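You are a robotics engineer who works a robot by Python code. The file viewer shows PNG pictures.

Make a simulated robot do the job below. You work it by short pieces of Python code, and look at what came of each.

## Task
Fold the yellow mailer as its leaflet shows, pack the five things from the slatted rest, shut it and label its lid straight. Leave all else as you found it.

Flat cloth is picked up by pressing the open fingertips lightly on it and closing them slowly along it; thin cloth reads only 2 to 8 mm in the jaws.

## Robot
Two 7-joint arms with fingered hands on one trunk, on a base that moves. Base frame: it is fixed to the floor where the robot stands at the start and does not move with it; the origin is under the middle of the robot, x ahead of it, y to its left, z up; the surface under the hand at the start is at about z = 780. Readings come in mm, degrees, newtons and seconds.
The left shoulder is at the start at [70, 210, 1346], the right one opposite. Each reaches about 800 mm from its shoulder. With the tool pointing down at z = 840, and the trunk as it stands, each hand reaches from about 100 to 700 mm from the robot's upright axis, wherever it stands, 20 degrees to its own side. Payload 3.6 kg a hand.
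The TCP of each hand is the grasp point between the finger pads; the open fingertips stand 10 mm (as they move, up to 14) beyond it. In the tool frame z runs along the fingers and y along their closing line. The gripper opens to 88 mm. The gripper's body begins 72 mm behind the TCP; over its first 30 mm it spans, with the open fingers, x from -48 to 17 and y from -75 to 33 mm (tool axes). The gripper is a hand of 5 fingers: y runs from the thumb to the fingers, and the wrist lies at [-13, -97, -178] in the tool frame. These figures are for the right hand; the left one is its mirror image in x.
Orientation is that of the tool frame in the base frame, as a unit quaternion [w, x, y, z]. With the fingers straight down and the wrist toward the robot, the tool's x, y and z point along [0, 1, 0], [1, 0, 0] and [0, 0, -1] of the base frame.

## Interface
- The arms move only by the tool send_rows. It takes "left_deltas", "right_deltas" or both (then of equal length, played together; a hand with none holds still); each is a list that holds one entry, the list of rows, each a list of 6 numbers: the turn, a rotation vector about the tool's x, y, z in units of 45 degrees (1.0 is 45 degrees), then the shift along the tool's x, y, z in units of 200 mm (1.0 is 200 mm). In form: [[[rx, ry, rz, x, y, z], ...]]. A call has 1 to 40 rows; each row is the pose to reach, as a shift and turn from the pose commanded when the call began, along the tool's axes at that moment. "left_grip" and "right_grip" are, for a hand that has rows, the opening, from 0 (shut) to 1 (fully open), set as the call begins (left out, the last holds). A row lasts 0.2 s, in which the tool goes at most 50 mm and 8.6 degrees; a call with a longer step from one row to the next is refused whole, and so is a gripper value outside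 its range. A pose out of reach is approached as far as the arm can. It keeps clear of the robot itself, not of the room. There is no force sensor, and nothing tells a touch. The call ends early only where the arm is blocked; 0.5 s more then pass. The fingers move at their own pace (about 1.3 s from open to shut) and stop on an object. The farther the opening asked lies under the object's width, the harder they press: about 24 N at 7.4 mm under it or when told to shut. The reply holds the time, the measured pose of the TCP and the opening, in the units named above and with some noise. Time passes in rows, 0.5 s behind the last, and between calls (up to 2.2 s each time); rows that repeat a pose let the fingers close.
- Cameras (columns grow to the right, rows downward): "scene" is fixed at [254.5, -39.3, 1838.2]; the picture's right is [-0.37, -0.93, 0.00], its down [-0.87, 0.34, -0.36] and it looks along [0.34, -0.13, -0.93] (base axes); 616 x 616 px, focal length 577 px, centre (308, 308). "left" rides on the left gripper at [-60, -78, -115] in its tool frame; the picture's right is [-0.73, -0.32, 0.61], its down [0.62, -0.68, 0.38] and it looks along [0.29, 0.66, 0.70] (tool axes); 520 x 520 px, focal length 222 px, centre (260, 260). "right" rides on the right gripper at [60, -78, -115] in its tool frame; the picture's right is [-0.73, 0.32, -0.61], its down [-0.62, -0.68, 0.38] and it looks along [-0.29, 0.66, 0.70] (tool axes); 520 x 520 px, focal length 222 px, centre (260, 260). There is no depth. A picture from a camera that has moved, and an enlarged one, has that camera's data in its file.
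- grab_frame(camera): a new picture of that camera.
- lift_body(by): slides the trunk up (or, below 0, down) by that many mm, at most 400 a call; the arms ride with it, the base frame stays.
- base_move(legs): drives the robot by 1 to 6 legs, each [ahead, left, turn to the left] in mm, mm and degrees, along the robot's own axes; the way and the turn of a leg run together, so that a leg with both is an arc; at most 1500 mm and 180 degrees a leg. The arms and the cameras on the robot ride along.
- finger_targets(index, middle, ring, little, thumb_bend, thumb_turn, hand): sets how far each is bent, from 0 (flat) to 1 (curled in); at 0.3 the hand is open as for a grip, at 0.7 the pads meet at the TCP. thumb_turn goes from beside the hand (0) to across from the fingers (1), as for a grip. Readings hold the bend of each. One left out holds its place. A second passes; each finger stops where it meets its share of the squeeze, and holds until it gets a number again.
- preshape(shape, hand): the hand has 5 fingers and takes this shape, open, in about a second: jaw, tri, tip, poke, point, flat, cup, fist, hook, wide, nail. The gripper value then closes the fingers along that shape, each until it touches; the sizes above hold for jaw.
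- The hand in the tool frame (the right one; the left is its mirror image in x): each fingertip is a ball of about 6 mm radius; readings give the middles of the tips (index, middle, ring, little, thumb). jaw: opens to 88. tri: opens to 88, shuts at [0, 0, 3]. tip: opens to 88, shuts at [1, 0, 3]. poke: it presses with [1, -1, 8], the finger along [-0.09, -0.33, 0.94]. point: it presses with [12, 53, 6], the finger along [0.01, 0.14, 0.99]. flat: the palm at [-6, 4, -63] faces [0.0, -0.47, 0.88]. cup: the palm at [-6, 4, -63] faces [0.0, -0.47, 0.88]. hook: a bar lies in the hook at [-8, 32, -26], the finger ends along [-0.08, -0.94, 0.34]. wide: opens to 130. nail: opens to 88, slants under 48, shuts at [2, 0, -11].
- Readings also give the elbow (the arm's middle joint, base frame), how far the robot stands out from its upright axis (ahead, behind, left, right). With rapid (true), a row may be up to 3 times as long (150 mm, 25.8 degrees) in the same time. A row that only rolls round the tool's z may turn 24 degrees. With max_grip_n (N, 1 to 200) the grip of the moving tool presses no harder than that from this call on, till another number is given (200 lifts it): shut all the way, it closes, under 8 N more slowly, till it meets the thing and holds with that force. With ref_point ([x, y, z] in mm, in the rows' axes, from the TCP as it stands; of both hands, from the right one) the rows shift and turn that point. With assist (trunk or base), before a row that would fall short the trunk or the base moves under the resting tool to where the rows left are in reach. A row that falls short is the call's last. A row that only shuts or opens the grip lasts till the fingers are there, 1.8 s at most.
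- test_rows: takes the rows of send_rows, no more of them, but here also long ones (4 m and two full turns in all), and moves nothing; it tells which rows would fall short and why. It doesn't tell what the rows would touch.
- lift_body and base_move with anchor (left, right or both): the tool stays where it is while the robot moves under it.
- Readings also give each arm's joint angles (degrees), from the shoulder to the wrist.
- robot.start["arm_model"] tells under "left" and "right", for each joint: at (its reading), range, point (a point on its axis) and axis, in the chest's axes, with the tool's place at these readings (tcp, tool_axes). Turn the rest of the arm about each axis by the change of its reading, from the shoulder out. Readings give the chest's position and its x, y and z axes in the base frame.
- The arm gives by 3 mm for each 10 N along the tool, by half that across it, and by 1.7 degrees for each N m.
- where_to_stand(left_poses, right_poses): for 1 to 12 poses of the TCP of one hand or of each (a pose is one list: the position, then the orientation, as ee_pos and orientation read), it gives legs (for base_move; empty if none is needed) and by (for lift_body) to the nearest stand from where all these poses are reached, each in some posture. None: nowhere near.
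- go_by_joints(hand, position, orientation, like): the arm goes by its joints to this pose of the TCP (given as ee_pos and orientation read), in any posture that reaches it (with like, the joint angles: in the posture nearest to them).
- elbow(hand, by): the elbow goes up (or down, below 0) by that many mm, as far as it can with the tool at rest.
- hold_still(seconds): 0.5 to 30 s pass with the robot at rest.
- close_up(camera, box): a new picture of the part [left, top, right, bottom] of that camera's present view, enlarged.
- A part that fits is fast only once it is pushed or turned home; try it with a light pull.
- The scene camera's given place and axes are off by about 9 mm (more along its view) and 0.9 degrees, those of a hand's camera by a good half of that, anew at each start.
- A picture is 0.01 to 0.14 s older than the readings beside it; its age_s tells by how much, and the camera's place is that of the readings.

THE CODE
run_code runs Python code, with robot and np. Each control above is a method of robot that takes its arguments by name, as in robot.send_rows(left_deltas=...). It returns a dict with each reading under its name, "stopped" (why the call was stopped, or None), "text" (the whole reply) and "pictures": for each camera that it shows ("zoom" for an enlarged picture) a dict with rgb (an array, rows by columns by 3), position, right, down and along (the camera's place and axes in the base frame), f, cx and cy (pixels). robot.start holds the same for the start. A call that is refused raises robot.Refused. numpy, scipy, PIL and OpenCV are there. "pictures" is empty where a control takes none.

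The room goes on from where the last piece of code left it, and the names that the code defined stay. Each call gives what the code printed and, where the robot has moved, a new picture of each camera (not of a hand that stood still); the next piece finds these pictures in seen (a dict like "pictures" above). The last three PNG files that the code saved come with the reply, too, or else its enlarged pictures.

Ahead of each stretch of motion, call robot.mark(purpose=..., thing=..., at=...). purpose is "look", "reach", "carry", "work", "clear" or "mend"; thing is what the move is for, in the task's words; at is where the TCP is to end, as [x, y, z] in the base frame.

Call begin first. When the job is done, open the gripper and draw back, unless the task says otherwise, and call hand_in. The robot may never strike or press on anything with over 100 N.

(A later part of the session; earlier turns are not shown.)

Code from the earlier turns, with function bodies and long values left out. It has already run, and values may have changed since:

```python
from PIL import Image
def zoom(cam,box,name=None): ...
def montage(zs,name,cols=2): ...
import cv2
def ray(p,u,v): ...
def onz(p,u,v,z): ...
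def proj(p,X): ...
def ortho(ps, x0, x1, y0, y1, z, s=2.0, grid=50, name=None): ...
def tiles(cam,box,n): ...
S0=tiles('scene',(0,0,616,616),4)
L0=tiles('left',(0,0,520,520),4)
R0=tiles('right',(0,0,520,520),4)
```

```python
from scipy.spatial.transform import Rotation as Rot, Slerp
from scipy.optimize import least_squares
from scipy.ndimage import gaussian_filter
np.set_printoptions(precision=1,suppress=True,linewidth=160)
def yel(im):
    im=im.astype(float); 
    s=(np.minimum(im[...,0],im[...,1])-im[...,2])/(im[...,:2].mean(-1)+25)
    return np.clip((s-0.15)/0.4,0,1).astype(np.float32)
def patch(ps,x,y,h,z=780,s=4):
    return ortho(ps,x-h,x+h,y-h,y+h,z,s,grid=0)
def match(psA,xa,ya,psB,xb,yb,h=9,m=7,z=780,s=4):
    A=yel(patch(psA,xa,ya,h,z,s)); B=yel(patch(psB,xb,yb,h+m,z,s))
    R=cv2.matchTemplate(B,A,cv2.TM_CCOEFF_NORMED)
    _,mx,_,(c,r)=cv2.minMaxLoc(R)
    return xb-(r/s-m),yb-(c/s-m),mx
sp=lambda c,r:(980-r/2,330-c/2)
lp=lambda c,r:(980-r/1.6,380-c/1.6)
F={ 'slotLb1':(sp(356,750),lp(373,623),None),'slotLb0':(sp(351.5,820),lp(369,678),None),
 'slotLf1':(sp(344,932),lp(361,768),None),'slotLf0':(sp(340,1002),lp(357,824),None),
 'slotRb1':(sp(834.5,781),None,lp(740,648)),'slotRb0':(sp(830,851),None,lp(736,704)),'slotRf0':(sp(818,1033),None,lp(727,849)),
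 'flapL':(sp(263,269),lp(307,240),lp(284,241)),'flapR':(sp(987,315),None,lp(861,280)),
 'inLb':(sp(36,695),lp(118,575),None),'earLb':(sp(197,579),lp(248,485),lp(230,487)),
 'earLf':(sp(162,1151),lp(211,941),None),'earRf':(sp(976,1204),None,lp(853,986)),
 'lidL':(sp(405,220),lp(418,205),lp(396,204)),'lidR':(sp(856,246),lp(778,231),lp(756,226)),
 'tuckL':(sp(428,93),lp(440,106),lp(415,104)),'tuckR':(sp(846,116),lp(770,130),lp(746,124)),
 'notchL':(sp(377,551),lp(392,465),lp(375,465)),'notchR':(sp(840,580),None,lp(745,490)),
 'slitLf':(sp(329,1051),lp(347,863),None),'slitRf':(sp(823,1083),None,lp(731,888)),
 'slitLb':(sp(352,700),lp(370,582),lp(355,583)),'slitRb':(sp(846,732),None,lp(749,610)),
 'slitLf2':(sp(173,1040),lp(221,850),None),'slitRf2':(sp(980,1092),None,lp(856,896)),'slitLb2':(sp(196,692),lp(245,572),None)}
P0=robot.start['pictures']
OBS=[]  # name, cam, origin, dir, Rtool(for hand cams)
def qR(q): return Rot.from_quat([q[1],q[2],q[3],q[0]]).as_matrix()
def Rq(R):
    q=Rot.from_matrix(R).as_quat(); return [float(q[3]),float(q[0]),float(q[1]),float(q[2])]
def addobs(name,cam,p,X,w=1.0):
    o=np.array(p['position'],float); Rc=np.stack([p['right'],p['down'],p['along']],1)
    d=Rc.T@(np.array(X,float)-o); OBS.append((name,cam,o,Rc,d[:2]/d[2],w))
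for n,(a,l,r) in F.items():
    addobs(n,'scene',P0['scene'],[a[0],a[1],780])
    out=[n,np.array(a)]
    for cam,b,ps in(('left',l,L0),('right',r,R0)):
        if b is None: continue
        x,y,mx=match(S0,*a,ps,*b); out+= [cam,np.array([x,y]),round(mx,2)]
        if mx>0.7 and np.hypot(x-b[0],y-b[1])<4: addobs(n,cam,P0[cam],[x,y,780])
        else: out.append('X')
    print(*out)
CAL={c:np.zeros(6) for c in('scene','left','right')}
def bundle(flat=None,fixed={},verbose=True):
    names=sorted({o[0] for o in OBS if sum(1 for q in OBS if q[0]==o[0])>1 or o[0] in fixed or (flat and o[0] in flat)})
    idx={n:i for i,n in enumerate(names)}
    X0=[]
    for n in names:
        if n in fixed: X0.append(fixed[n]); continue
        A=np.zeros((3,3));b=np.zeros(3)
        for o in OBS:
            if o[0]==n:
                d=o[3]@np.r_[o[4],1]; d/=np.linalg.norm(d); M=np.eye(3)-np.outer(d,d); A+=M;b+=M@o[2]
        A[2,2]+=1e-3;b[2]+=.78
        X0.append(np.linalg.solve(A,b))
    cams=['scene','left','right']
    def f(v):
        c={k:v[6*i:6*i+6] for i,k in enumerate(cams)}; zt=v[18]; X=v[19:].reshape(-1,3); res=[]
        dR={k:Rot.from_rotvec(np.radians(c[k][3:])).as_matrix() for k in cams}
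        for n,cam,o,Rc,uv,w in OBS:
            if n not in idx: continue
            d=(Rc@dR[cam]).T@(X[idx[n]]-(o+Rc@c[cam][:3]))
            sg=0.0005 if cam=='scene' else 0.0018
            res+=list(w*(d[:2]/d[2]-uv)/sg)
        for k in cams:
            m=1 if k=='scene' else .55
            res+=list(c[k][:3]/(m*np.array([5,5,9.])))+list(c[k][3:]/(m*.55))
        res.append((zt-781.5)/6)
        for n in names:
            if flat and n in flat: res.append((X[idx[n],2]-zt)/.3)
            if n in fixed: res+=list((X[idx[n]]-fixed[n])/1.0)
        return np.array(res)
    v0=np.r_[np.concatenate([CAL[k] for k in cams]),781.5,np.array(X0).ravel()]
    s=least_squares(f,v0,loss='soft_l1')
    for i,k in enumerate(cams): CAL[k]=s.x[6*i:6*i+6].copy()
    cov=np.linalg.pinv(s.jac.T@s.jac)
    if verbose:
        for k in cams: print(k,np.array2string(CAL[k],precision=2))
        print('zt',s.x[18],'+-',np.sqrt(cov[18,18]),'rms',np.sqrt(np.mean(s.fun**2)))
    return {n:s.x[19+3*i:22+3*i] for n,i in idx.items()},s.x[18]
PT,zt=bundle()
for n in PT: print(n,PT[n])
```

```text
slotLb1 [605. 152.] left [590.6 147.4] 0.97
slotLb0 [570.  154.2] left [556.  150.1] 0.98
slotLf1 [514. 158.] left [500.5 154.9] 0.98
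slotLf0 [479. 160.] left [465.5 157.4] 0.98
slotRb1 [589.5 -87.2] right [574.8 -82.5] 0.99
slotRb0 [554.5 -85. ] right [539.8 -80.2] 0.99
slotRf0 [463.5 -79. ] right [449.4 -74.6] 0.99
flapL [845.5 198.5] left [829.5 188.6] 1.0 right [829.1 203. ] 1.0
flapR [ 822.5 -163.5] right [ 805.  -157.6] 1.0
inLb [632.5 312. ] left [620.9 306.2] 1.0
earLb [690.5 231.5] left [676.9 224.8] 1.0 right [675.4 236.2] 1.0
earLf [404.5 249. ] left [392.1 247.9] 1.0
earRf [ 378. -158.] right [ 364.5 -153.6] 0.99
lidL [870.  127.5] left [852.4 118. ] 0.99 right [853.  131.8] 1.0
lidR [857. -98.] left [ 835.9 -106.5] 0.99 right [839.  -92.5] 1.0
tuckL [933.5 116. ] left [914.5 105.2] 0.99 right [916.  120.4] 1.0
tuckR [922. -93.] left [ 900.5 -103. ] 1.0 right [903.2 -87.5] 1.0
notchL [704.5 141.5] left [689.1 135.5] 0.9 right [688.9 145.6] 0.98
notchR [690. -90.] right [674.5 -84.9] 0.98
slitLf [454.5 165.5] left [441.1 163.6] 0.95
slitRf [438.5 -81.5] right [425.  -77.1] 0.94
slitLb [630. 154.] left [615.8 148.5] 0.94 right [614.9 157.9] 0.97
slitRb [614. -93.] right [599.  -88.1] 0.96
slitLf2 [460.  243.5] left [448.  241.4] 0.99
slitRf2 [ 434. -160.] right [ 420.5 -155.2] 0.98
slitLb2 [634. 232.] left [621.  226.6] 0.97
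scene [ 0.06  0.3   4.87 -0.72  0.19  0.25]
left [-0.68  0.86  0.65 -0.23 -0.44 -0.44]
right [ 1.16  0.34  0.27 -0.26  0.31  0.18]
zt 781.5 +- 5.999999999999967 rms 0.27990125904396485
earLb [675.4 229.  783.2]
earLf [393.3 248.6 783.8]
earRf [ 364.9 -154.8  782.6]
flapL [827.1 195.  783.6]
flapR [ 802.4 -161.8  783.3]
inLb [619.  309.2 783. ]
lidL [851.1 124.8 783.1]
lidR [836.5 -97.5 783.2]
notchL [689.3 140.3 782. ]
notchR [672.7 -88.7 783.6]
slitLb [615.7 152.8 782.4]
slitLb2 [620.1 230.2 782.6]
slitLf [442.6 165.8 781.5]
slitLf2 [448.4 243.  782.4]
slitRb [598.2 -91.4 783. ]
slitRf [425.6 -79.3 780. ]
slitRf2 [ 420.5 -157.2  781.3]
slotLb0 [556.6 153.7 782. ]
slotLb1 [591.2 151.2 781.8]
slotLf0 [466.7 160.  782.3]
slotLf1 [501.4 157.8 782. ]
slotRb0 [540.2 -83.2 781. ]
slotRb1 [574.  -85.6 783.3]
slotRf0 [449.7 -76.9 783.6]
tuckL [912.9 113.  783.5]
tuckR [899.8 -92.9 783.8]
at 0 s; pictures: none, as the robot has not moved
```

```python
def cal(p,cam):
    q=dict(p); Rc=np.stack([p['right'],p['down'],p['along']],1); c=CAL[cam]
    U,_,Vt=np.linalg.svd(Rc); Rc=U@Vt
    R2=Rc@Rot.from_rotvec(np.radians(c[3:])).as_matrix()
    q['position']=np.array(p['position'])+Rc@c[:3]; q['right'],q['down'],q['along']=R2.T
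    return q
PT,zt=bundle(flat=set(PT))
def Rz(a): return Rot.from_euler('z',a,degrees=True).as_matrix()
def Ry(a): return Rot.from_euler('y',a,degrees=True).as_matrix()
def Rx(a): return Rot.from_euler('x',a,degrees=True).as_matrix()
def toframe(p,O,yaw):
    q=dict(p); R=Rz(-yaw); q['position']=R@(np.array(p['position'])-np.array(O))
    for k in('right','down','along'): q[k]=R@np.array(p[k])
    return q
a=(PT['slotLb1']-PT['slotLf0'])+(PT['slotRb1']-PT['slotRf0']); b=(PT['slotLb1']-PT['slotRb1'])+(PT['slotLf0']-PT['slotRf0'])
print(np.degrees(np.arctan2(a[1],a[0])),np.degrees(np.arctan2(b[1],b[0]))-90)
C0=(PT['slotLb1']+PT['slotLf0']+PT['slotRb1']+PT['slotRf0'])/4; print(C0)
YAW0=-4.05
im=ortho([toframe(cal(p,'scene'),C0,YAW0) for p in S0],-200,420,-310,310,0,2.2,grid=0).astype(float)
g=im[...,:2].mean(-1); hp=np.clip(128+14*(gaussian_filter(g,1.2)-gaussian_filter(g,9)),0,255).astype(np.uint8)
hp=np.stack([hp]*3,-1).copy()
for x in range(-200,421,20): r=int((420-x)*2.2); cv2.line(hp,(0,r),(14,r),(255,0,0)); cv2.line(hp,(675,r),(689,r),(255,0,0)); cv2.putText(hp,str(x),(16,r+4),0,.4,(255,0,0))
for y in range(-300,301,20): c=int((310-y)*2.2); cv2.line(hp,(c,0),(c,14),(255,0,0)); cv2.line(hp,(c,917),(c,931),(255,0,0)); cv2.putText(hp,str(y),(c-12,26),0,.35,(255,0,0))
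Image.fromarray(hp).save('a.png')
for n in PT: print(n,Rz(-YAW0)@(PT[n]-C0))
ortho([cal(p,'scene') for p in S0],250,1050,-900,420,zt-2,1.1,name='b.png');
```

```text
scene [-0.1   0.91  3.92 -0.7   0.22  0.25]
left [-0.68  0.69  0.85 -0.36 -0.36 -0.41]
right [ 1.18  0.37  0.42 -0.36  0.27  0.16]
zt 781.5801565240546 +- 3.802588227606019 rms 0.29569224862754906
-4.021302588435694 -4.06078909400334
[520.2  37.  781.6]
earLb [141.5 202.8   0.1]
earLf [-142.2  202.3    0. ]
earRf [-142.  -202.8    0. ]
flapL [295.8 179.6   0. ]
flapR [ 296.1 -179.     0. ]
inLb [ 79.4 278.8   0. ]
lidL [324.4 111.   -0. ]
lidR [ 325.7 -112.2   -0. ]
notchL [161.1 114.8  -0.1]
notchR [ 161.6 -115.     0. ]
slitLb [ 87.  122.2  -0. ]
slitLb2 [ 86.  199.8   0. ]
slitLf [-86.9 122.9  -0. ]
slitLf2 [-86.5 200.5   0. ]
slitRb [  86.9 -122.9    0. ]
slitRf [ -86.7 -122.9   -0. ]
slitRf2 [ -86.2 -201.    -0. ]
slotLb0 [ 27.8 118.9  -0. ]
slotLb1 [ 62.4 118.9  -0. ]
slotLf0 [-62.4 118.8   0. ]
slotLf1 [-27.6 119.1   0. ]
slotRb0 [  27.7 -118.9   -0. ]
slotRb1 [  62.5 -118.9    0. ]
slotRf0 [ -62.5 -118.9    0. ]
tuckL [387.2 103.6  -0. ]
tuckR [ 389.  -103.3    0. ]
at 0 s; pictures: a.png, b.png
```

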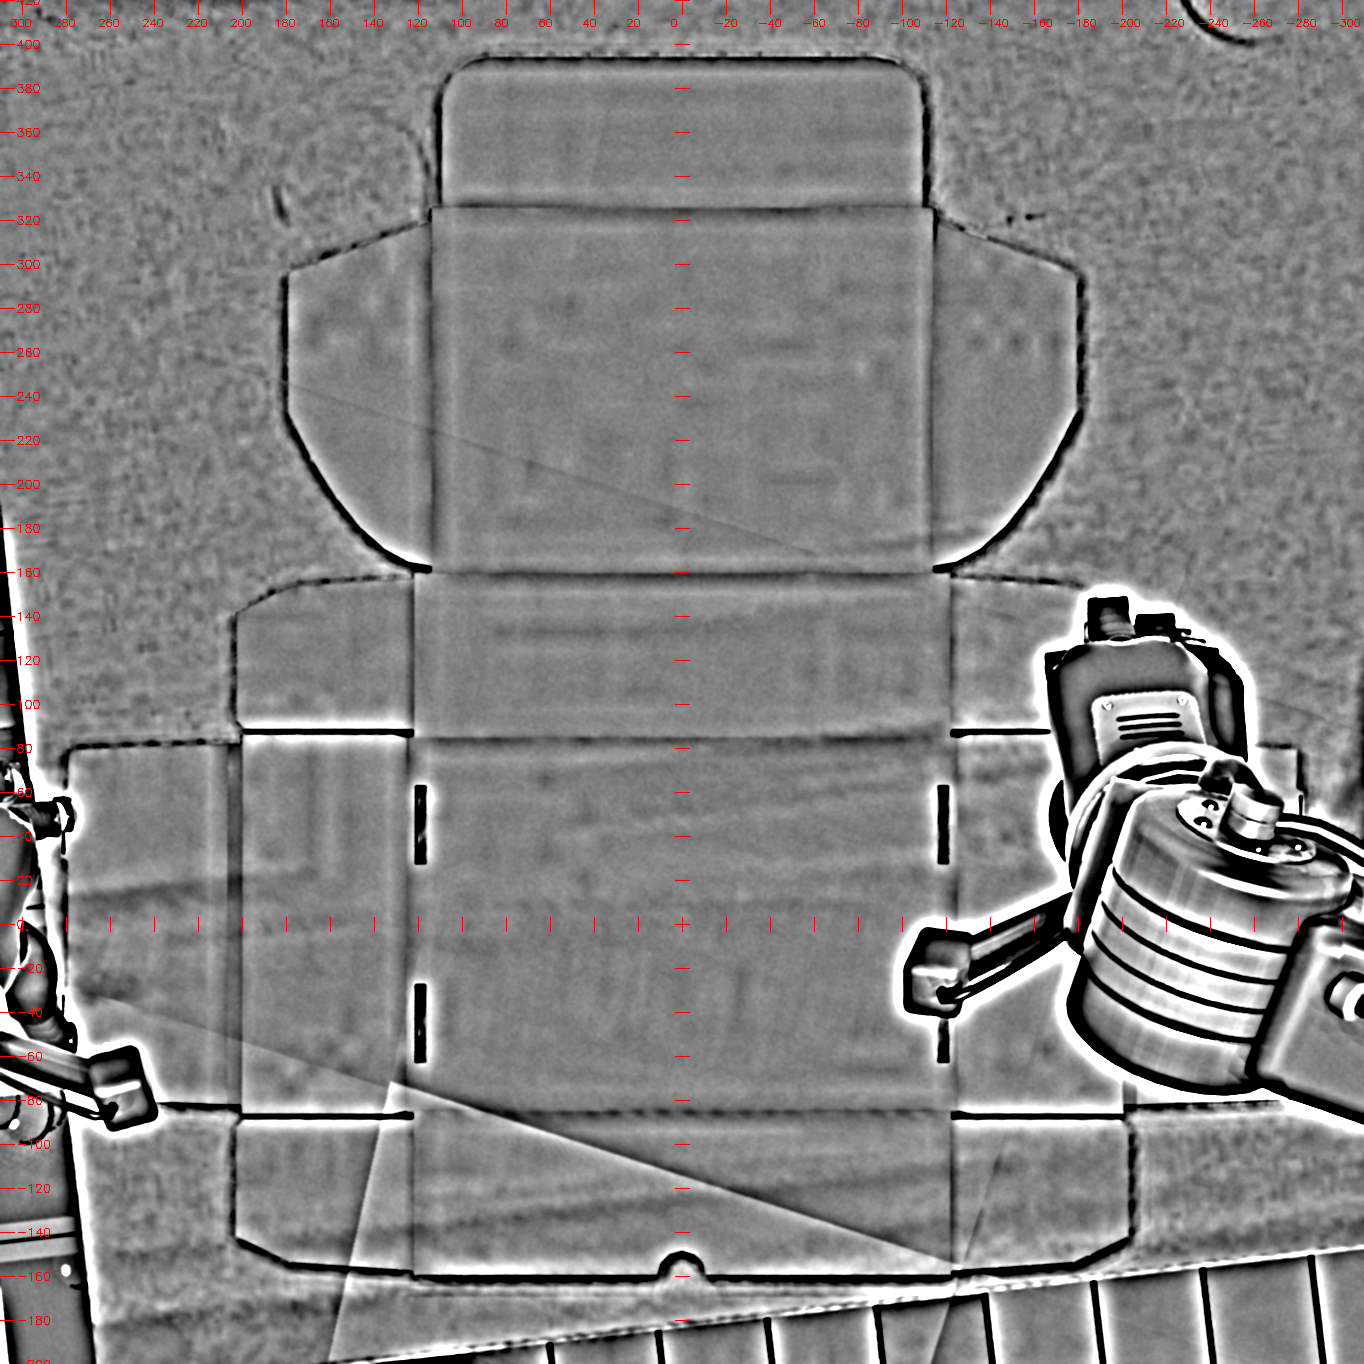

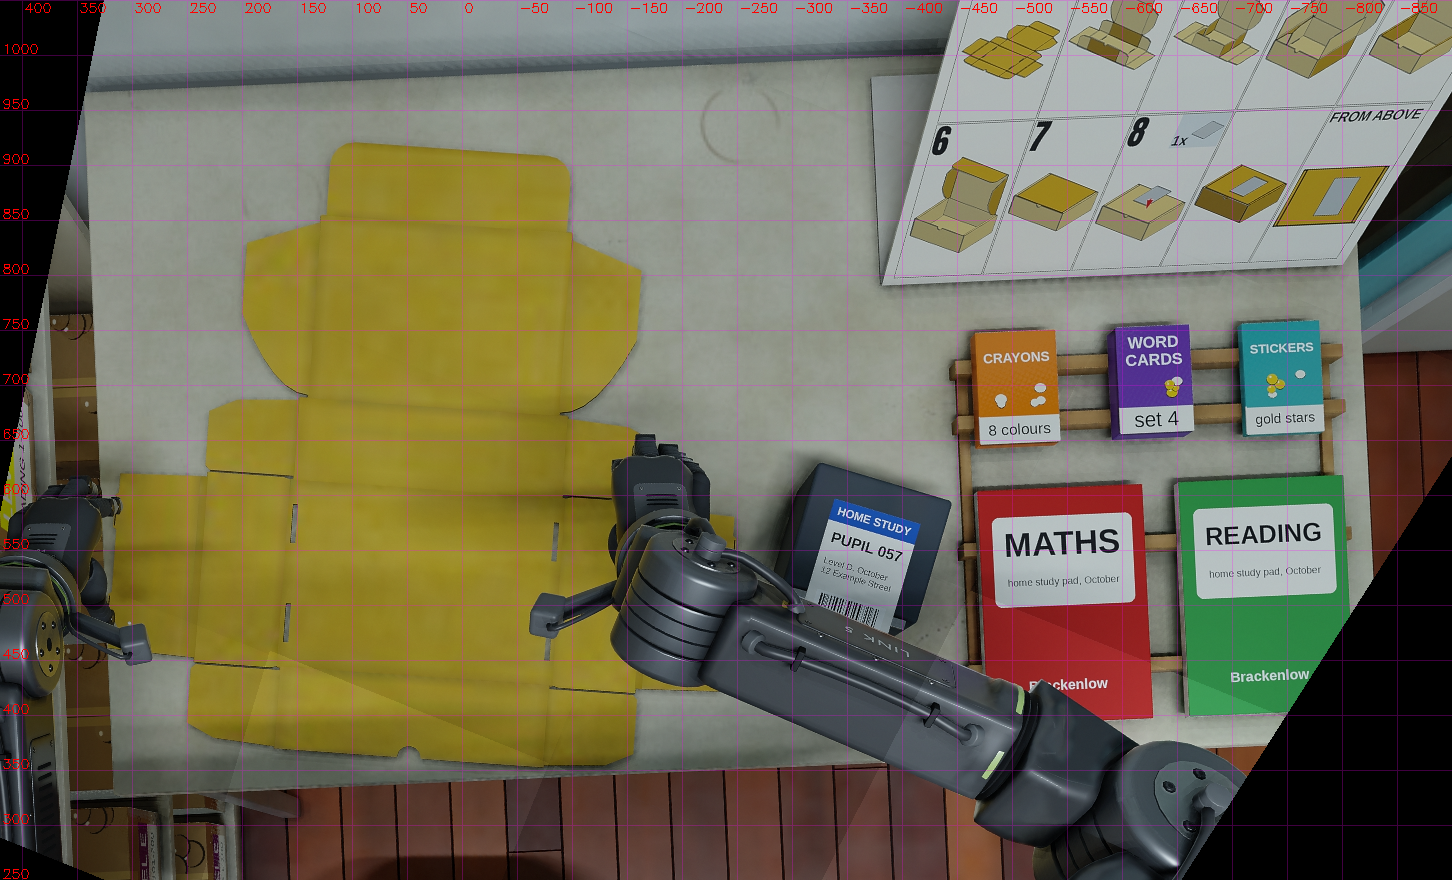

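```python
R00=np.array([[0,1,0],[1,0,0],[0,0,-1.]]).T
def ori(yaw=0,pitch=0,roll=0,spin=0):
    # yaw about base z, pitch>0 tips the fingers forward, roll>0 tips them to the left, spin about tool z
    return Rz(yaw)@Ry(-pitch)@Rx(roll)@R00@Rz(spin)
ST={k:v for k,v in robot.start.items() if k not in('pictures','arm_model')}
CMD={h:[np.array(ST[h+'_ee_pos'],float),qR(ST[h+'_orientation'])] for h in('left','right')}
AM=robot.start['arm_model']
def fk(h,q,chest=None):
    m=AM[h]; R=np.eye(3); t=np.zeros(3); pts=[]; axs=[]
    for i in range(7):
        p=np.array(m['point'][i]); a=np.array(m['axis'][i]); a=a/np.linalg.norm(a)
        pts.append(R@p+t); axs.append(R@a)
        Ri=Rot.from_rotvec(a*np.radians(q[i]-m['at'][i])).as_matrix()
        t=t+R@(p-Ri@p); R=R@Ri
    Rc,pc=chest if chest is not None else CH()
    return Rc@(R@np.array(m['tcp'])+t)+pc, Rc@R@np.array(m['tool_axes']).T, np.array(pts)@Rc.T+pc, np.array(axs)@Rc.T
def CH(dx=0,dy=0,dz=0): return np.array(ST['chest axes']).T,np.array(ST['chest position'])+[dx,dy,dz]
def ik(h,p,R,q0=None,chest=None,it=60):
    q=np.array(ST[h+'_joint angles'] if q0 is None else q0,float); rg=np.array(AM[h]['range']); mid=rg.mean(1); hw=(rg[:,1]-rg[:,0])/2
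    for k in range(it):
        P,Rr,pts,ax=fk(h,q,chest)
        e=np.r_[(p-P)/300,Rot.from_matrix(R@Rr.T).as_rotvec()]
        J=np.vstack([np.cross(ax,P-pts).T/300,ax.T])
        Jp=J.T@np.linalg.inv(J@J.T+1e-3*np.eye(6))
        z=(q-mid)/hw; g=-np.sign(z)*np.maximum(0,abs(z)-.8)*1.0
        dq=Jp@e+(np.eye(7)-Jp@J)@g*(k<it-8)
        dq*=min(1,.25/max(1e-9,abs(dq).max()))
        q=np.clip(q+np.degrees(dq),rg[:,0]+1,rg[:,1]-1)
    P,Rr,pts,ax=fk(h,q,chest)
    return q,np.linalg.norm(p-P),np.degrees(Rot.from_matrix(R@Rr.T).magnitude()),pts
def angle(A,B): return np.degrees(Rot.from_matrix(A.T@B).magnitude())
def dense(h,way,v,w,start=None):
    # way: list of (pos,R[,v]); returns times and poses
    P=[(start or CMD[h])[0]];Rs=[(start or CMD[h])[1]];T=[0.]
    for wp in way:
        p=np.array(wp[0],float);R=wp[1] if wp[1] is not None else Rs[-1]; vv=wp[2] if len(wp)>2 else v
        T.append(T[-1]+max(np.linalg.norm(p-P[-1])/vv,angle(Rs[-1],R)/w,1e-3));P.append(p);Rs.append(R)
    return np.array(T),np.array(P),Slerp(T,Rot.from_matrix(Rs))
def sample(T,P,S,n,smooth):
    k=10; tt=np.linspace(0,T[-1],n*k+1)
    p=np.stack([np.interp(tt,T,P[:,i]) for i in range(3)],1); q=S(np.clip(tt,0,T[-1])).as_quat()
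    for i in range(1,len(q)):
        if q[i]@q[i-1]<0: q[i]*=-1
    X=np.hstack([p,q])
    if smooth:
        m=int(smooth*k); X=np.vstack([np.repeat(X[:1],m,0),X,np.repeat(X[-1:],m,0)])
        X=np.stack([np.convolve(X[:,i],np.ones(m+1)/(m+1),'valid') for i in range(7)],1)
    X=X[k::k]
    return [(x[:3],Rot.from_quat(x[3:]).as_matrix()) for x in X]
def plan(left=None,right=None,v=36,w=7.5,smooth=1,sync=True):
    D={h:dense(h,way,v,w) for h,way in(('left',left),('right',right)) if way}
    n=max(int(np.ceil(d[0][-1])) for d in D.values()); n=max(n,1)
    out={}
    for h,d in D.items():
        nn=n if sync else max(1,int(np.ceil(d[0][-1])))
        s=sample(*d,nn,smooth); out[h]=s+[s[-1]]*(n-nn)
    return out
def rows(h,poses,base=None):
    p0,R0_=base or CMD[h]
    return [[float(x) for x in np.r_[Rot.from_matrix(R0_.T@R).as_rotvec()/(np.pi/4),R0_.T@(p-p0)/200]] for p,R in poses]
LOG=[]
def upd(r):
    ST.update({k:v for k,v in r.items() if k not in('pictures',)})
    LOG.append({k:v for k,v in r.items() if k not in('pictures',)})
    return r
def meas(h): return np.array(ST[h+'_ee_pos'],float),qR(ST[h+'_orientation'])
def tips(h):
    p,R=meas(h); return np.array(ST[h+'_fingertips'])@R.T+p
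def resync(h): CMD[h]=list(meas(h))
def show(hs=('left','right')):
    for h in hs:
        p,R=meas(h); print(h,'at',p,'err',p-CMD[h][0],'%.1f deg'%angle(R,CMD[h][1]),'w',ST[h+'_width'],'q',np.array(ST[h+'_joint angles']).round(),'elbow',np.array(ST[h+'_elbow']).round())
    print('t',ST['time'],'chest',ST['chest position'])
def play(pl,lg=None,rg=None,quiet=False,**kw):
    n=len(next(iter(pl.values())))
    for i in range(0,n,40):
        a={h+'_deltas':[rows(h,pl[h][i:i+40])] for h in pl}
        if lg is not None and i==0: a['left_grip']=float(lg)
        if rg is not None and i==0: a['right_grip']=float(rg)
        r=upd(robot.send_rows(**a,**kw))
        for h in pl: CMD[h]=list(pl[h][i:i+40][-1])
        if r['stopped']:
            print('STOPPED',r['stopped']); print(r['text'][:600])
            for h in pl: resync(h)
            show(pl.keys()); raise RuntimeError('stopped')
    ex=[l for l in r['text'].split('\n') if not l.startswith(('time','left_','right_','trunk travel','robot x','stands out','chest '))]
    if ex: print('TEXT',ex)
    if not quiet: show(pl.keys())
    return r
def go(left=None,right=None,lg=None,rg=None,v=36,w=7.5,smooth=1,sync=True,quiet=False,**kw):
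    return play(plan(left,right,v,w,smooth,sync),lg,rg,quiet,**kw)
def test(left=None,right=None,v=36,w=7.5,smooth=1):
    pl=plan(left,right,v,w,smooth); n=len(next(iter(pl.values()))); st=int(np.ceil(n/40))
    a={h+'_deltas':[rows(h,pl[h][::-1][::st][::-1])] for h in pl}
    r=robot.test_rows(**a); print(n,'rows;',r['text'][:900]); return r
def mark(purpose,thing,at): robot.mark(purpose=purpose,thing=thing,at=[float(round(x,1)) for x in at])
BOX={'O':C0.copy(),'yaw':YAW0}
def B(u,v,z=0): return BOX['O']+Rz(BOX['yaw'])@np.array([u,v,z],float)
def toB(X): return (np.asarray(X)-BOX['O'])@Rz(BOX['yaw'])
def bori(yaw=0,pitch=0,roll=0,spin=0): return ori(yaw+BOX['yaw'],pitch,roll,spin)
for h in('left','right'):
    P,R,pts,ax=fk(h,ST[h+'_joint angles']); print(h,P,pts[3],pts[5])
for dx,dz in[(0,0),(0,-80),(0,-140),(60,-80),(60,-140)]:
    print('--',dx,dz)
    for nm,h,p,R in[('hold','left',B(0,60,8),bori(-75)),('hold45','left',B(0,60,8),bori(-45)),('scoop','right',B(-170,-60,5),bori(0,20)),('over','right',B(-50,-60,50),bori(0,0)),('earR','right',B(125,-200,5),bori(80,15)),('lidR','right',B(220,-140,5),bori(50,25)),('lidup','right',B(-30,-60,200),bori(90,30))]:
        q,e,a,pts=ik(h,p,R,chest=CH(dx,0,dz)); print(nm,q.round(),round(e),round(a),'elb',pts[3].round())
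```

```text
left [496.6 272.5 919.6] [ 110.4  290.4 1051.2] [ 399.4  285.1 1097.3]
right [ 497.6 -132.4  991.8] [ 259.8 -399.9 1194.3] [ 400.6 -144.5 1169.6]
-- 0 0
hold [ 35.   8. -31.  36.  66. -57. -87.] 0 0 elb [ 266.  236. 1110.]
hold45 [ 22.  10. -28.  58.  46. -44. -45.] 0 0 elb [ 208.  252. 1074.]
scoop [  2.  14. -70.  83. -55. -65.  97.] 0 0 elb [  90. -258. 1042.]
over [ 39.  18. -86.  83.   3. -68.  88.] 0 0 elb [ 260. -276. 1112.]
earR [  54.    8. -137.    3.   24.   62.   60.] 84 2 elb [ 306. -233. 1149.]
lidR [  58.    3. -133.   10.   47.   34.   57.] 114 3 elb [ 319. -206. 1165.]
lidup [  76.   34. -118.   82.    9.   31.   56.] 0 0 elb [ 327. -361. 1266.]
-- 0 -80
hold [ 32.  18. -37.  64.  66. -65. -66.] 0 0 elb [ 248.  289. 1027.]
hold45 [ 19.  14. -24.  78.  39. -59. -34.] 0 0 elb [194. 270. 990.]
scoop [ -9.  13. -56. 103. -55. -65.  76.] 0 0 elb [  38. -257.  963.]
over [  72.   17. -118.   98.   26.  -71.  112.] 0 0 elb [ 351. -276. 1159.]
earR [  60.   10. -127.    4.   11.   65.   65.] 38 1 elb [ 325. -242. 1096.]
lidR [  66.    8. -132.   22.   44.   32.   60.] 77 2 elb [ 343. -234. 1125.]
lidup [  87.   39. -119.   93.    5.   28.   67.] 0 0 elb [ 323. -384. 1239.]
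-- 0 -140
hold [ 38.  27. -47.  76.  73. -65. -54.] 0 0 elb [260. 329. 995.]
hold45 [ 23.  20. -30.  89.  42. -65. -23.] 0 0 elb [206. 303. 946.]
scoop [-16.   8. -49. 115. -54. -65.  60.] 0 0 elb [   2. -233.  906.]
over [  86.   15. -124.  107.   36.  -71.  118.] 0 0 elb [ 370. -269. 1171.]
earR [  60.   17.  -69.   17.  128.  -65. -102.] 12 0 elb [ 336. -275. 1064.]
lidR [  65.    5. -129.    9.   30.   38.   74.] 34 1 elb [ 342. -217. 1061.]
lidup [ 65.  45. -78.  99. 127. -38. -63.] 0 0 elb [ 287. -407. 1111.]
-- 60 -80
hold [ 22.  24. -37.  82.  62. -65. -58.] 0 0 elb [ 257.  320. 1008.]
hold45 [  8.  17. -24.  93.  36. -61. -29.] 0 0 elb [199. 287. 975.]
scoop [-18.  14. -57. 107. -64. -65.  79.] 0 0 elb [  48. -261.  973.]
over [  74.   15. -125.  109.   24.  -78.  124.] 0 0 elb [ 416. -267. 1167.]
earR [  62.   23. -118.   31.    0.   52.   63.] 0 0 elb [ 382. -308. 1118.]
lidR [  60.   12. -120.   22.   35.   32.   57.] 16 0 elb [ 387. -250. 1100.]
lidup [  88.   45. -122.  108.    8.   19.   60.] 0 0 elb [ 364. -409. 1243.]
-- 60 -140
hold [ 28.  33. -45.  92.  68. -65. -47.] 0 0 elb [276. 358. 979.]
hold45 [ 14.  26. -31. 103.  40. -65. -16.] 0 0 elb [223. 331. 938.]
scoop [-25.  11. -53. 119. -63. -65.  65.] 0 0 elb [  16. -245.  922.]
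over [  91.   10. -132.  117.   36.  -75.  133.] 0 0 elb [ 436. -243. 1193.]
earR [ 53.  35. -74.  54. 128. -52. -90.] 0 0 elb [ 348. -366. 1053.]
lidR [  68.   21. -118.   42.   33.   24.   57.] 0 0 elb [ 399. -299. 1084.]
lidup [ 68.  52. -85. 114. 124. -29. -58.] 0 0 elb [ 326. -435. 1128.]
at 0 s; pictures: none, as the robot has not moved
```

```python
def enh(z,g=0.6): return (255*(z['rgb']/255.)**g).astype(np.uint8)
montage([enh(zoom('left',(0,30,260,290))),enh(zoom('left',(160,260,420,520))),enh(zoom('right',(0,0,130,130))),enh(zoom('left',(0,0,520,520)))],'a.png')
montage([enh(zoom('scene',(0,240,200,440))),enh(zoom('scene',(20,416,220,616))),enh(zoom('scene',(180,416,380,616))),enh(zoom('scene',(416,416,616,616)))],'b.png')
```

```text
at 0 s; pictures: a.png, b.png
```

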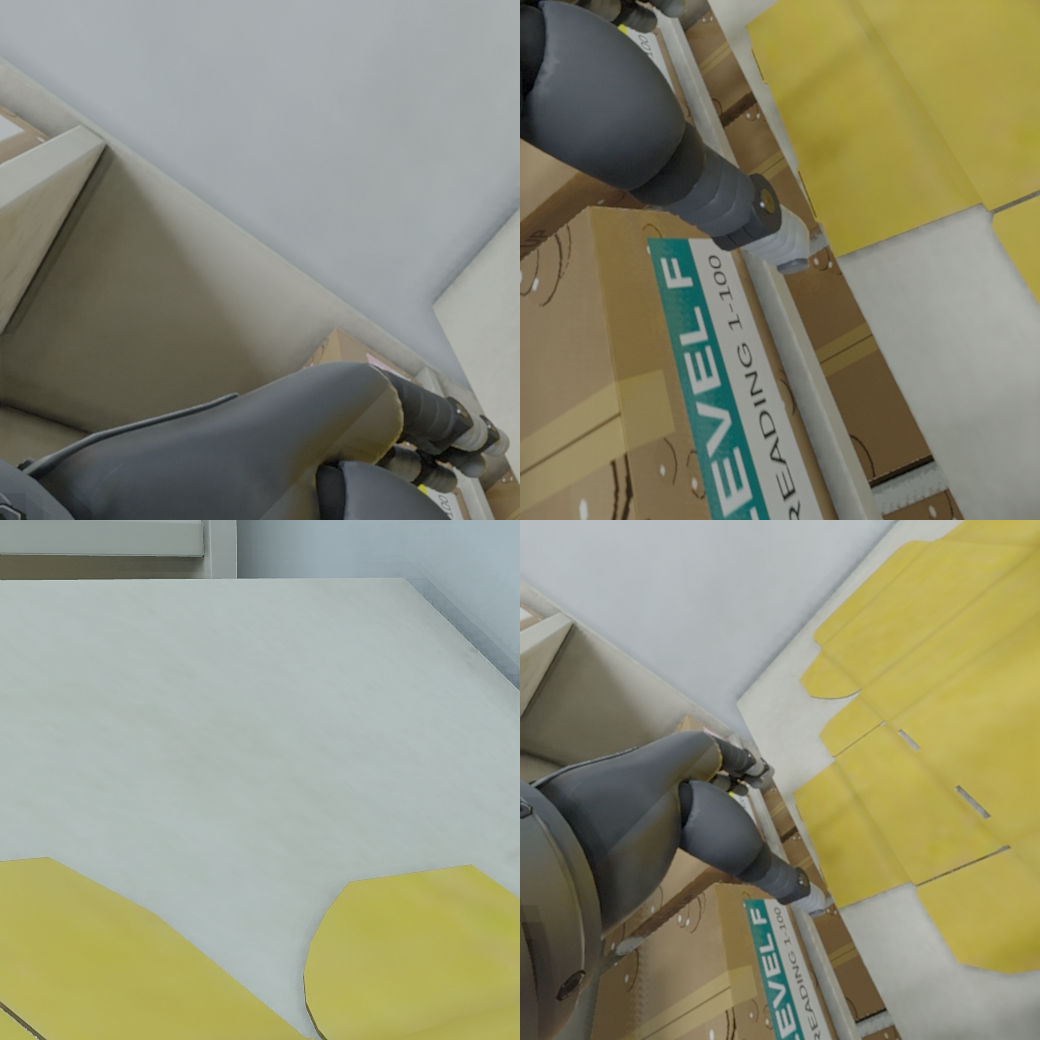

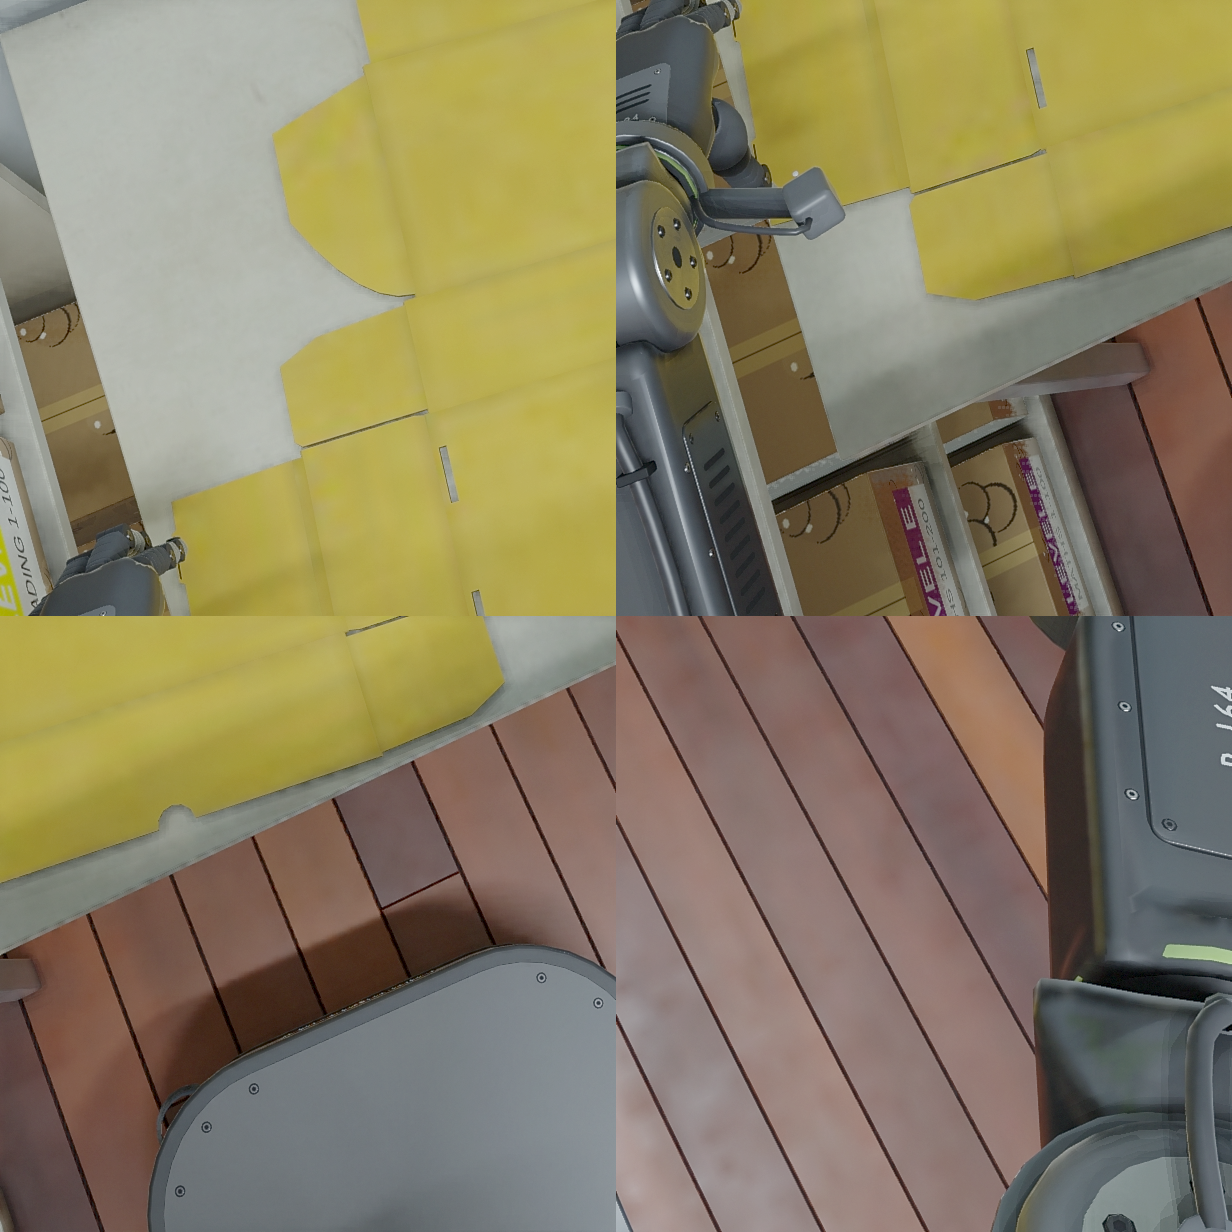

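```python
PS,PL,PR=[cal(P0[c],c) for c in('scene','left','right')]
def tri(*obs):
    A=np.zeros((3,3));b=np.zeros(3);rs=[]
    for p,u,v in obs:
        o,d=ray(p,u,v); M=np.eye(3)-np.outer(d,d); A+=M;b+=M@o; rs.append((o,M))
    X=np.linalg.solve(A,b); return X,max(np.linalg.norm(M@(X-o)) for o,M in rs)
def onplane(p,u,v,X0,n):
    o,d=ray(p,u,v); return o+d*((np.array(X0)-o)@n)/(d@n)
n=np.cross(ray(PL,280,385)[1],ray(PL,340,520)[1])
for uv in[(0,329),(24,415),(80,616)]: print(onplane(PS,*uv,PL['position'],n))
print(tri((PR,51,1),(PL,213,214)))
for y in(380,400,420): print(onplane(PL,52,102,[0,y,0],np.array([0,1,0])))
for uv in[(180+36/3.08,416+(990-616)/3.08)]: print('leg',onz(PS,*uv,0))
for uv in[(180+330/3.08,416+(1015-616)/3.08)]: print('base',onz(PS,*uv,250),onz(PS,*uv,350))
```

```text
[757.2 343.6 862.7]
[606.  354.1 818.5]
[262.5 378.2 717.2]
(array([912. , 397.3, 754.9]), np.float64(0.5334277724786621))
[ 865.9  380.  1077.5]
[ 919.   400.  1082.8]
[ 972.2  420.  1088.2]
leg [346.1 290.    0. ]
base [224.7  26.4 250. ] [226.6  22.2 350. ]
at 0 s; pictures: none, as the robot has not moved
```

```python
for dx,dy,dz in[(40,-110,-80)]:
    for nm,h,p,R in[('hold','right',B(0,-60,8),bori(70)),('scoop','left',B(-170,50,5),bori(0,20)),('over','left',B(-50,50,50),bori(0,0)),('holdL','left',B(0,60,8),bori(-20)),('earR','right',B(125,-200,5),bori(80,15)),('lidR','right',B(220,-140,5),bori(50,25)),('lidup','right',B(-30,-60,200),bori(90,30))]:
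        q,e,a,pts=ik(h,p,R,chest=CH(dx,dy,dz)); print(nm,q.round(),round(e),round(a),'elb',pts[3].round())
mark('reach','yellow mailer',[540,164,838])
r=upd(robot.base_move(legs=[[40,-110,0]])); print(r['stopped'],r['robot x, y, heading'],r['left_ee_pos'],r['right_ee_pos'])
PB=r['pictures']; print(PB.keys())
r=upd(robot.lift_body(by=-70)); print(r['stopped'])
r=upd(robot.preshape(shape='nail',hand='left')); print(r['text'])
resync('left');resync('right')
```

```text
hold [  61.   10. -105.   70.   62.  -26.    7.] 0 0 elb [ 374. -346. 1109.]
scoop [-42.   7.  -1. 118.   5. -19.   0.] 0 0 elb [ -71.  139. 1020.]
over [ -8.  15.  -9. 115.   7. -67.  11.] 0 0 elb [ 96. 174. 967.]
holdL [  3.  19. -10.  95.  28. -58. -16.] 0 0 elb [152. 193. 975.]
earR [  60.    7. -118.   17.   -1.   50.   70.] 0 0 elb [ 370. -330. 1102.]
lidR [  60.   -6. -136.    9.   47.   29.   63.] 45 2 elb [ 363. -271. 1097.]
lidup [  89.   24. -122.   98.   36.   13.   42.] 0 0 elb [ 399. -425. 1244.]
None [41.0, -109.6, 0.1] [537.9, 164.6, 917.9] [539.6, -240.8, 991.7]
dict_keys([])
None
time: 4.3
left_ee_pos: [537.1, 163.8, 848.0]
left_orientation: [0.0, 0.707, 0.708, 0.0]
left_width: 88.0
left_shape: nail
left_bend: [0.31, 0.92, 0.93, 0.92, 0.33, 0.97]
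left_fingertips: [[0.2, 48.4, 1.7], [8.1, -3.5, -38.3], [21.4, -6.5, -42.3], [31.2, -6.4, -46.4], [-0.7, -49.9, 0.7]]
left_joint angles: [2.2, 15.1, 0.9, 102.5, 13.9, -67.5, 2.6]
left_elbow: [150.2, 178.3, 980.8]
right_ee_pos: [540.7, -242.4, 920.2]
right_orientation: [-0.002, 0.708, 0.707, 0.0]
right_width: 87.7
right_shape: jaw
right_bend: [0.3, 0.3, 0.3, 0.3, 0.3, 0.97]
right_fingertips: [[4.9, 48.4, 1.8], [-8.6, 49.2, 2.5], [-23.3, 49.7, -0.1], [-35.9, 48.3, -16.4], [-0.2, -49.9, 0.8]]
right_joint angles: [49.7, 43.2, -75.1, 112.6, 23.5, -74.3, 71.6]
right_elbow: [300.1, -511.8, 1125.1]
trunk travel left (down, up): [-812.0, 128.0]
robot x, y, heading: [41.0, -109.6, 0.1]
stands out: [564.0, 267.0, 347.0, 468.0]
chest position: [43.5, -110.3, 1276.2]
chest axes: [[1.0, 0.0011, -0.0022], [-0.0011, 1.0, 0.0], [0.0022, 0.0, 1.0]]
at 4 s; pictures: scene, right, left
```

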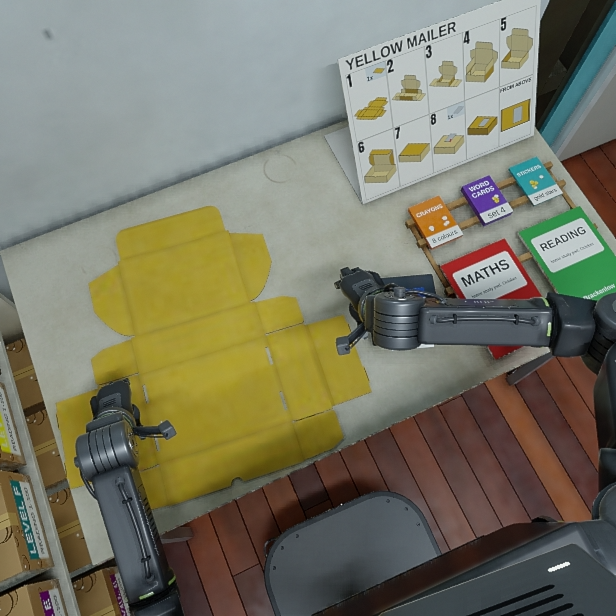

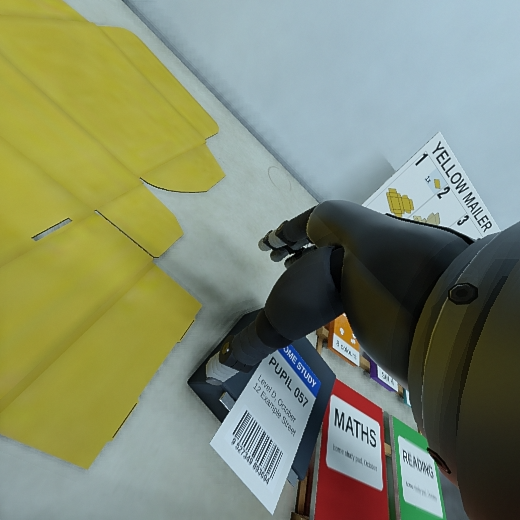

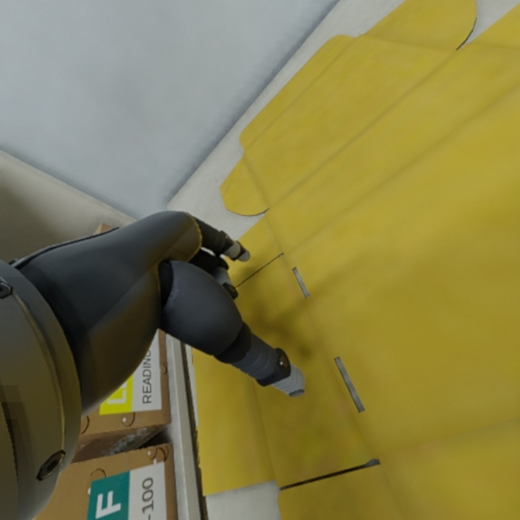

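```python
def autoobs(cam,names=None,n=3,thr=0.93):
    p=robot.grab_frame(camera=cam)['pictures'][cam]
    zs=tiles(cam,(0,0,520,520),n); zc=[cal(z,cam) for z in zs]; pc=cal(p,cam); Sc=[cal(z,'scene') for z in S0]; got=[]
    for nm,X in PT.items():
        if nm not in F or (names and nm not in names): continue
        uv=proj(pc,X)
        if not(12<uv[0]<508 and 12<uv[1]<508) or (X-pc['position'])@pc['along']<0: continue
        a=F[nm][0]; 
        # reference patch centred on the scene's own ray
        o,d=ray(cal(P0['scene'],'scene'),*proj(P0['scene'],[a[0],a[1],780])); Xa=o+d*(zt-o[2])/d[2]
        x,y,mx=match(Sc,Xa[0],Xa[1],zc,X[0],X[1],z=zt)
        if mx>thr and np.hypot(x-X[0],y-X[1])<5:
            u=proj(pc,[x,y,zt]); o,d=ray(p,*u); addobs(nm,cam,p,o+100*d); got.append((nm,round(x-X[0],1),round(y-X[1],1)))
    print(cam,[(a,float(b),float(c)) for a,b,c in got]); return zs
L1=autoobs('left'); R1=autoobs('right')
PT,zt=bundle(flat=set(F))
C0=(PT['slotLb1']+PT['slotLf0']+PT['slotRb1']+PT['slotRf0'])/4; print(C0)
a=(PT['slotLb1']-PT['slotLf0'])+(PT['slotRb1']-PT['slotRf0']); b=(PT['slotLb1']-PT['slotRb1'])+(PT['slotLf0']-PT['slotRf0'])
print(np.degrees(np.arctan2(a[1],a[0])),np.degrees(np.arctan2(b[1],b[0]))-90)
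P1={c:seen[c] for c in seen}
S1=tiles('scene',(0,0,616,616),4)
montage([zoom('right',(180,290,410,520)),zoom('scene',(340,250,470,380))],'a.png')
```

```text
left [('flapL', 3.8, 1.2), ('lidL', 3.2, 0.8), ('lidR', 3.5, -0.2), ('notchR', 2.5, -0.2), ('slitLb', 1.8, 1.0), ('slitLf', 1.0, 0.8), ('slitLf2', 1.0, 1.2), ('slotLb0', 1.5, 0.8), ('slotLb1', 1.5, 0.8), ('slotLf0', 1.0, 1.0), ('slotLf1', 1.0, 1.0), ('tuckL', 4.5, 0.8), ('tuckR', 4.5, -1.0)]
right [('flapR', 1.2, -1.0), ('lidL', 2.2, 0.0), ('lidR', 1.5, -1.2), ('notchR', 1.2, -0.8), ('slitRb', 0.8, -0.5), ('slotRb0', 0.8, -0.2), ('slotRb1', 1.0, -0.2), ('tuckL', 2.8, 0.2), ('tuckR', 2.0, -0.5)]
scene [-1.88  8.22  2.6  -0.17  0.24 -0.21]
left [ 1.08  0.54  0.12 -0.57 -0.62 -0.85]
right [ 2.01 -1.34  0.27 -0.12  0.34 -0.28]
zt 782.2530508038619 +- 2.5640677742020714 rms 0.44945091761397465
[521.2  36.6 782.3]
-3.5682028209249874 -3.540099505377171
at 4 s; pictures: a.png
```

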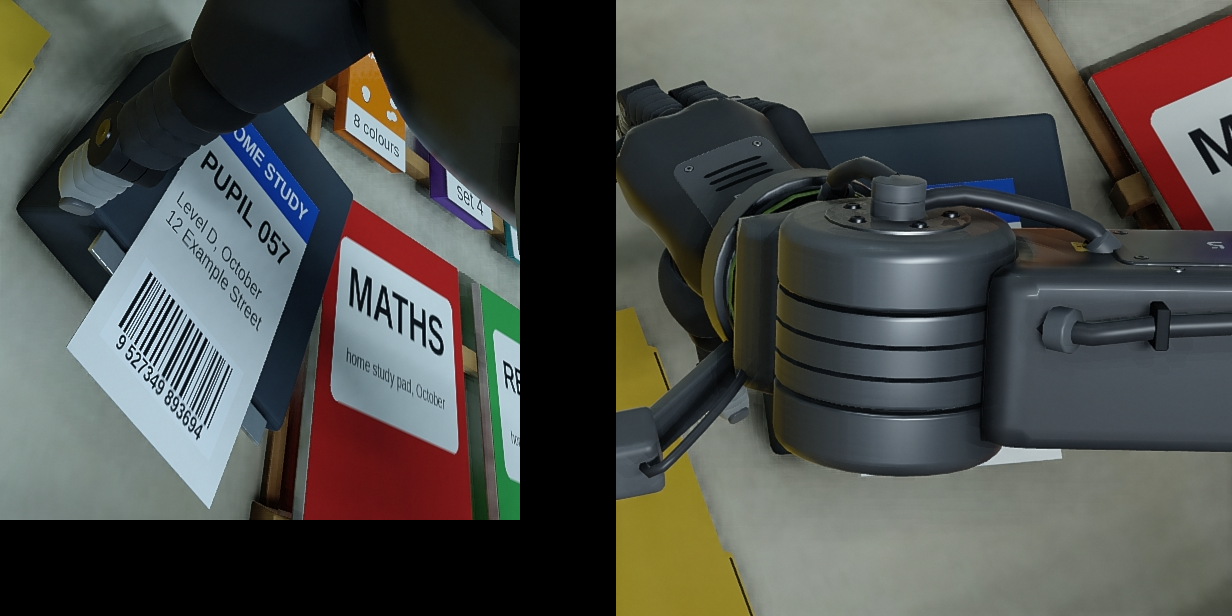

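```python
BOX={'O':C0.copy(),'yaw':-3.6}
Rh=bori(88)
Lw=[(B(-150,45,35),bori(0,15))]
Rw=[(B(10,-150,95),bori(45)),(B(5,-62,30),Rh),(B(5,-62,13),Rh,14),(B(5,-62,6.8),Rh,5)]
test(left=Lw,right=Rw)
mark('reach','yellow mailer front wall',B(-150,45,35))
go(left=Lw,right=Rw,lg=0.36);
print(ST['left_fingertips'],ST['left_bend'],ST['right_fingertips'],ST['right_bend'])
print(toB(tips('left')),toB(tips('right')))
```

```text
15 rows; every row is in reach
left fingertips at the last pose, as now bent (base frame): [[422.0, 87.0, 829.0], [362.0, 99.0, 855.0], [358.0, 112.0, 860.0], [356.0, 123.0, 862.0], [326.0, 93.0, 805.0]]
right fingertips at the last pose, as now bent (base frame): [[520.0, 24.0, 788.0], [534.0, 24.0, 787.0], [548.0, 22.0, 790.0], [560.0, 19.0, 806.0], [515.0, -75.0, 789.0]]
TEXT ["left joints allow a turn about the tool's z of: [260.0, -20.0]", "right joints allow a turn about the tool's z of: [0.0, -30.0]"]
left at [374.7  89.2 818.7] err [ 0.4 -1.7  1.4] 0.5 deg w 32.3 q [-37.  12.  -5. 123.  -3. -34.  12.] elbow [ -48.  160. 1018.]
right at [520.4 -25.6 792. ] err [-1.9  0.   2.9] 0.3 deg w 87.3 q [ 56.   7. -95.  58.  92. -35. -45.] elbow [ 363. -332. 1102.]
t 7.8 chest [40.6, -109.6, 1276.8]
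[[-0.5, 22.2, -11.2], [8.1, -2.5, -39.3], [21.8, -6.6, -45.8], [31.5, -6.3, -52.1], [-1.4, -21.9, -12.3]] [0.65, 0.93, 0.95, 0.96, 0.46, 1.0] [[4.9, 48.4, 1.8], [-8.6, 49.2, 2.5], [-23.3, 49.7, -0.1], [-35.9, 48.3, -16.4], [-0.2, -49.9, 0.8]] [0.3, 0.3, 0.3, 0.3, 0.3, 0.97]
[[-130.8   42.9   52.9]
 [-161.9   51.3   73.8]
 [-167.6   64.9   79.1]
 [-169.    74.6   85.3]
 [-173.8   41.8   42.8]] [[  -0.2  -13.5    8.1]
 [  13.4  -13.2    7.4]
 [  28.1  -13.2   10. ]
 [  40.7  -15.1   26.3]
 [   1.7 -112.     8.7]]
at 8 s; pictures: scene, right, left
```

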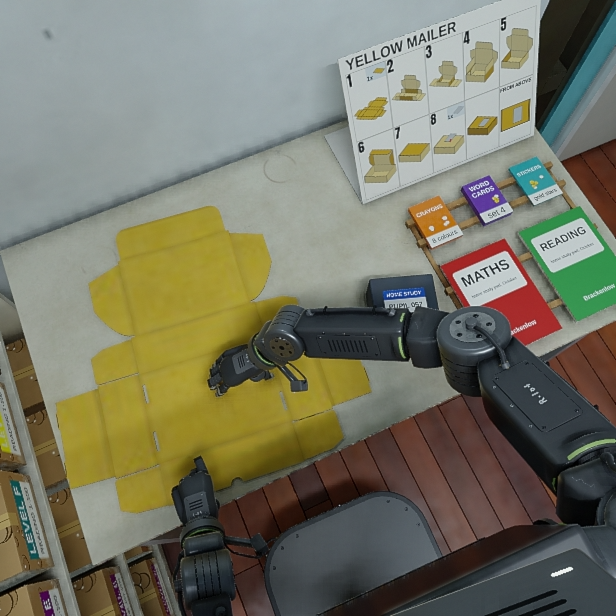

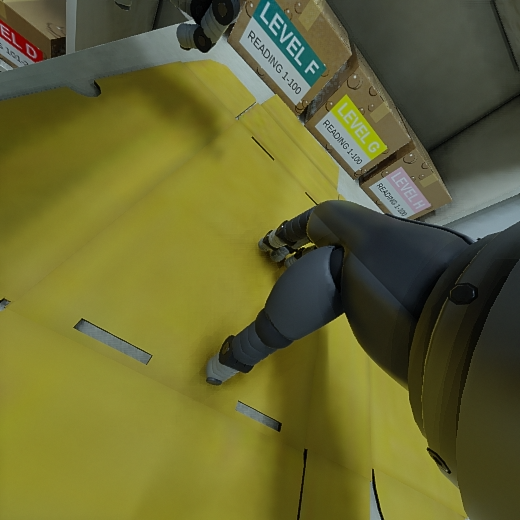

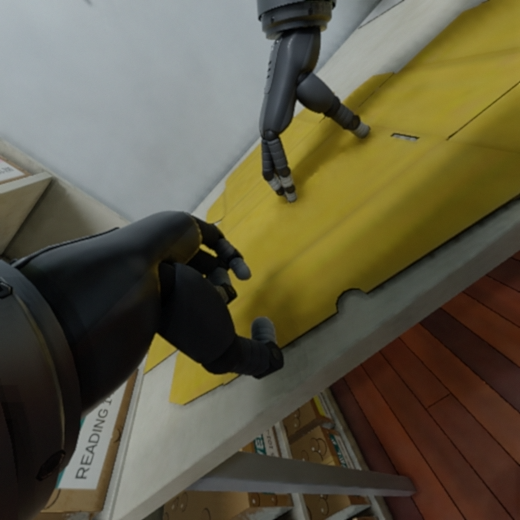

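```python
def toolortho(zs,cam,h,x,y0,y1,z0,z1,s=4,name=None,pose=None):
    # view of plane x=const of hand h's tool frame; picture right=+y, down=+z
    p,R=pose or meas(h); M=np.array([[0,0,-1],[0,-1,0],[-1,0,0.]])
    ps=[]
    for z in zs:
        q=dict(cal(z,cam)); T=M@R.T
        q['position']=T@(q['position']-p)
        for k in('right','down','along'): q[k]=T@q[k]
        ps.append(q)
    im=ortho(ps,-z1,-z0,-y1,-y0,-x,s,grid=0); im=(255*(im/255.)**.6).astype(np.uint8).copy()
    for y in range(int(np.ceil(y0/20))*20,y1,20): c=int((y-y0)*s); cv2.line(im,(c,0),(c,im.shape[0]),(255,0,255),1); cv2.putText(im,str(y),(c+2,12),0,.45,(255,0,0))
    for z in range(int(np.ceil(z0/20))*20,z1,20): r=int((z-z0)*s); cv2.line(im,(0,r),(im.shape[1],r),(255,0,255),1); cv2.putText(im,str(z),(2,r-2),0,.45,(255,0,0))
    if name: Image.fromarray(im).save(name)
    return im
Lz=tiles('left',(200,0,420,220),2)
toolortho(Lz,'left','right',3,-110,90,-160,30,5,'a.png')
Lt=tiles('left',(170,200,370,400),2)
toolortho(Lt,'left','left',-1,-70,60,-80,20,7,'b.png')
montage([enh(zoom('right',(160,0,250,90))),enh(zoom('left',(220,300,310,390))),enh(zoom('left',(250,130,340,220))),enh(zoom('left',(320,90,400,170)))],'c.png')
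```

```text
at 8 s; pictures: a.png, b.png, c.png
```

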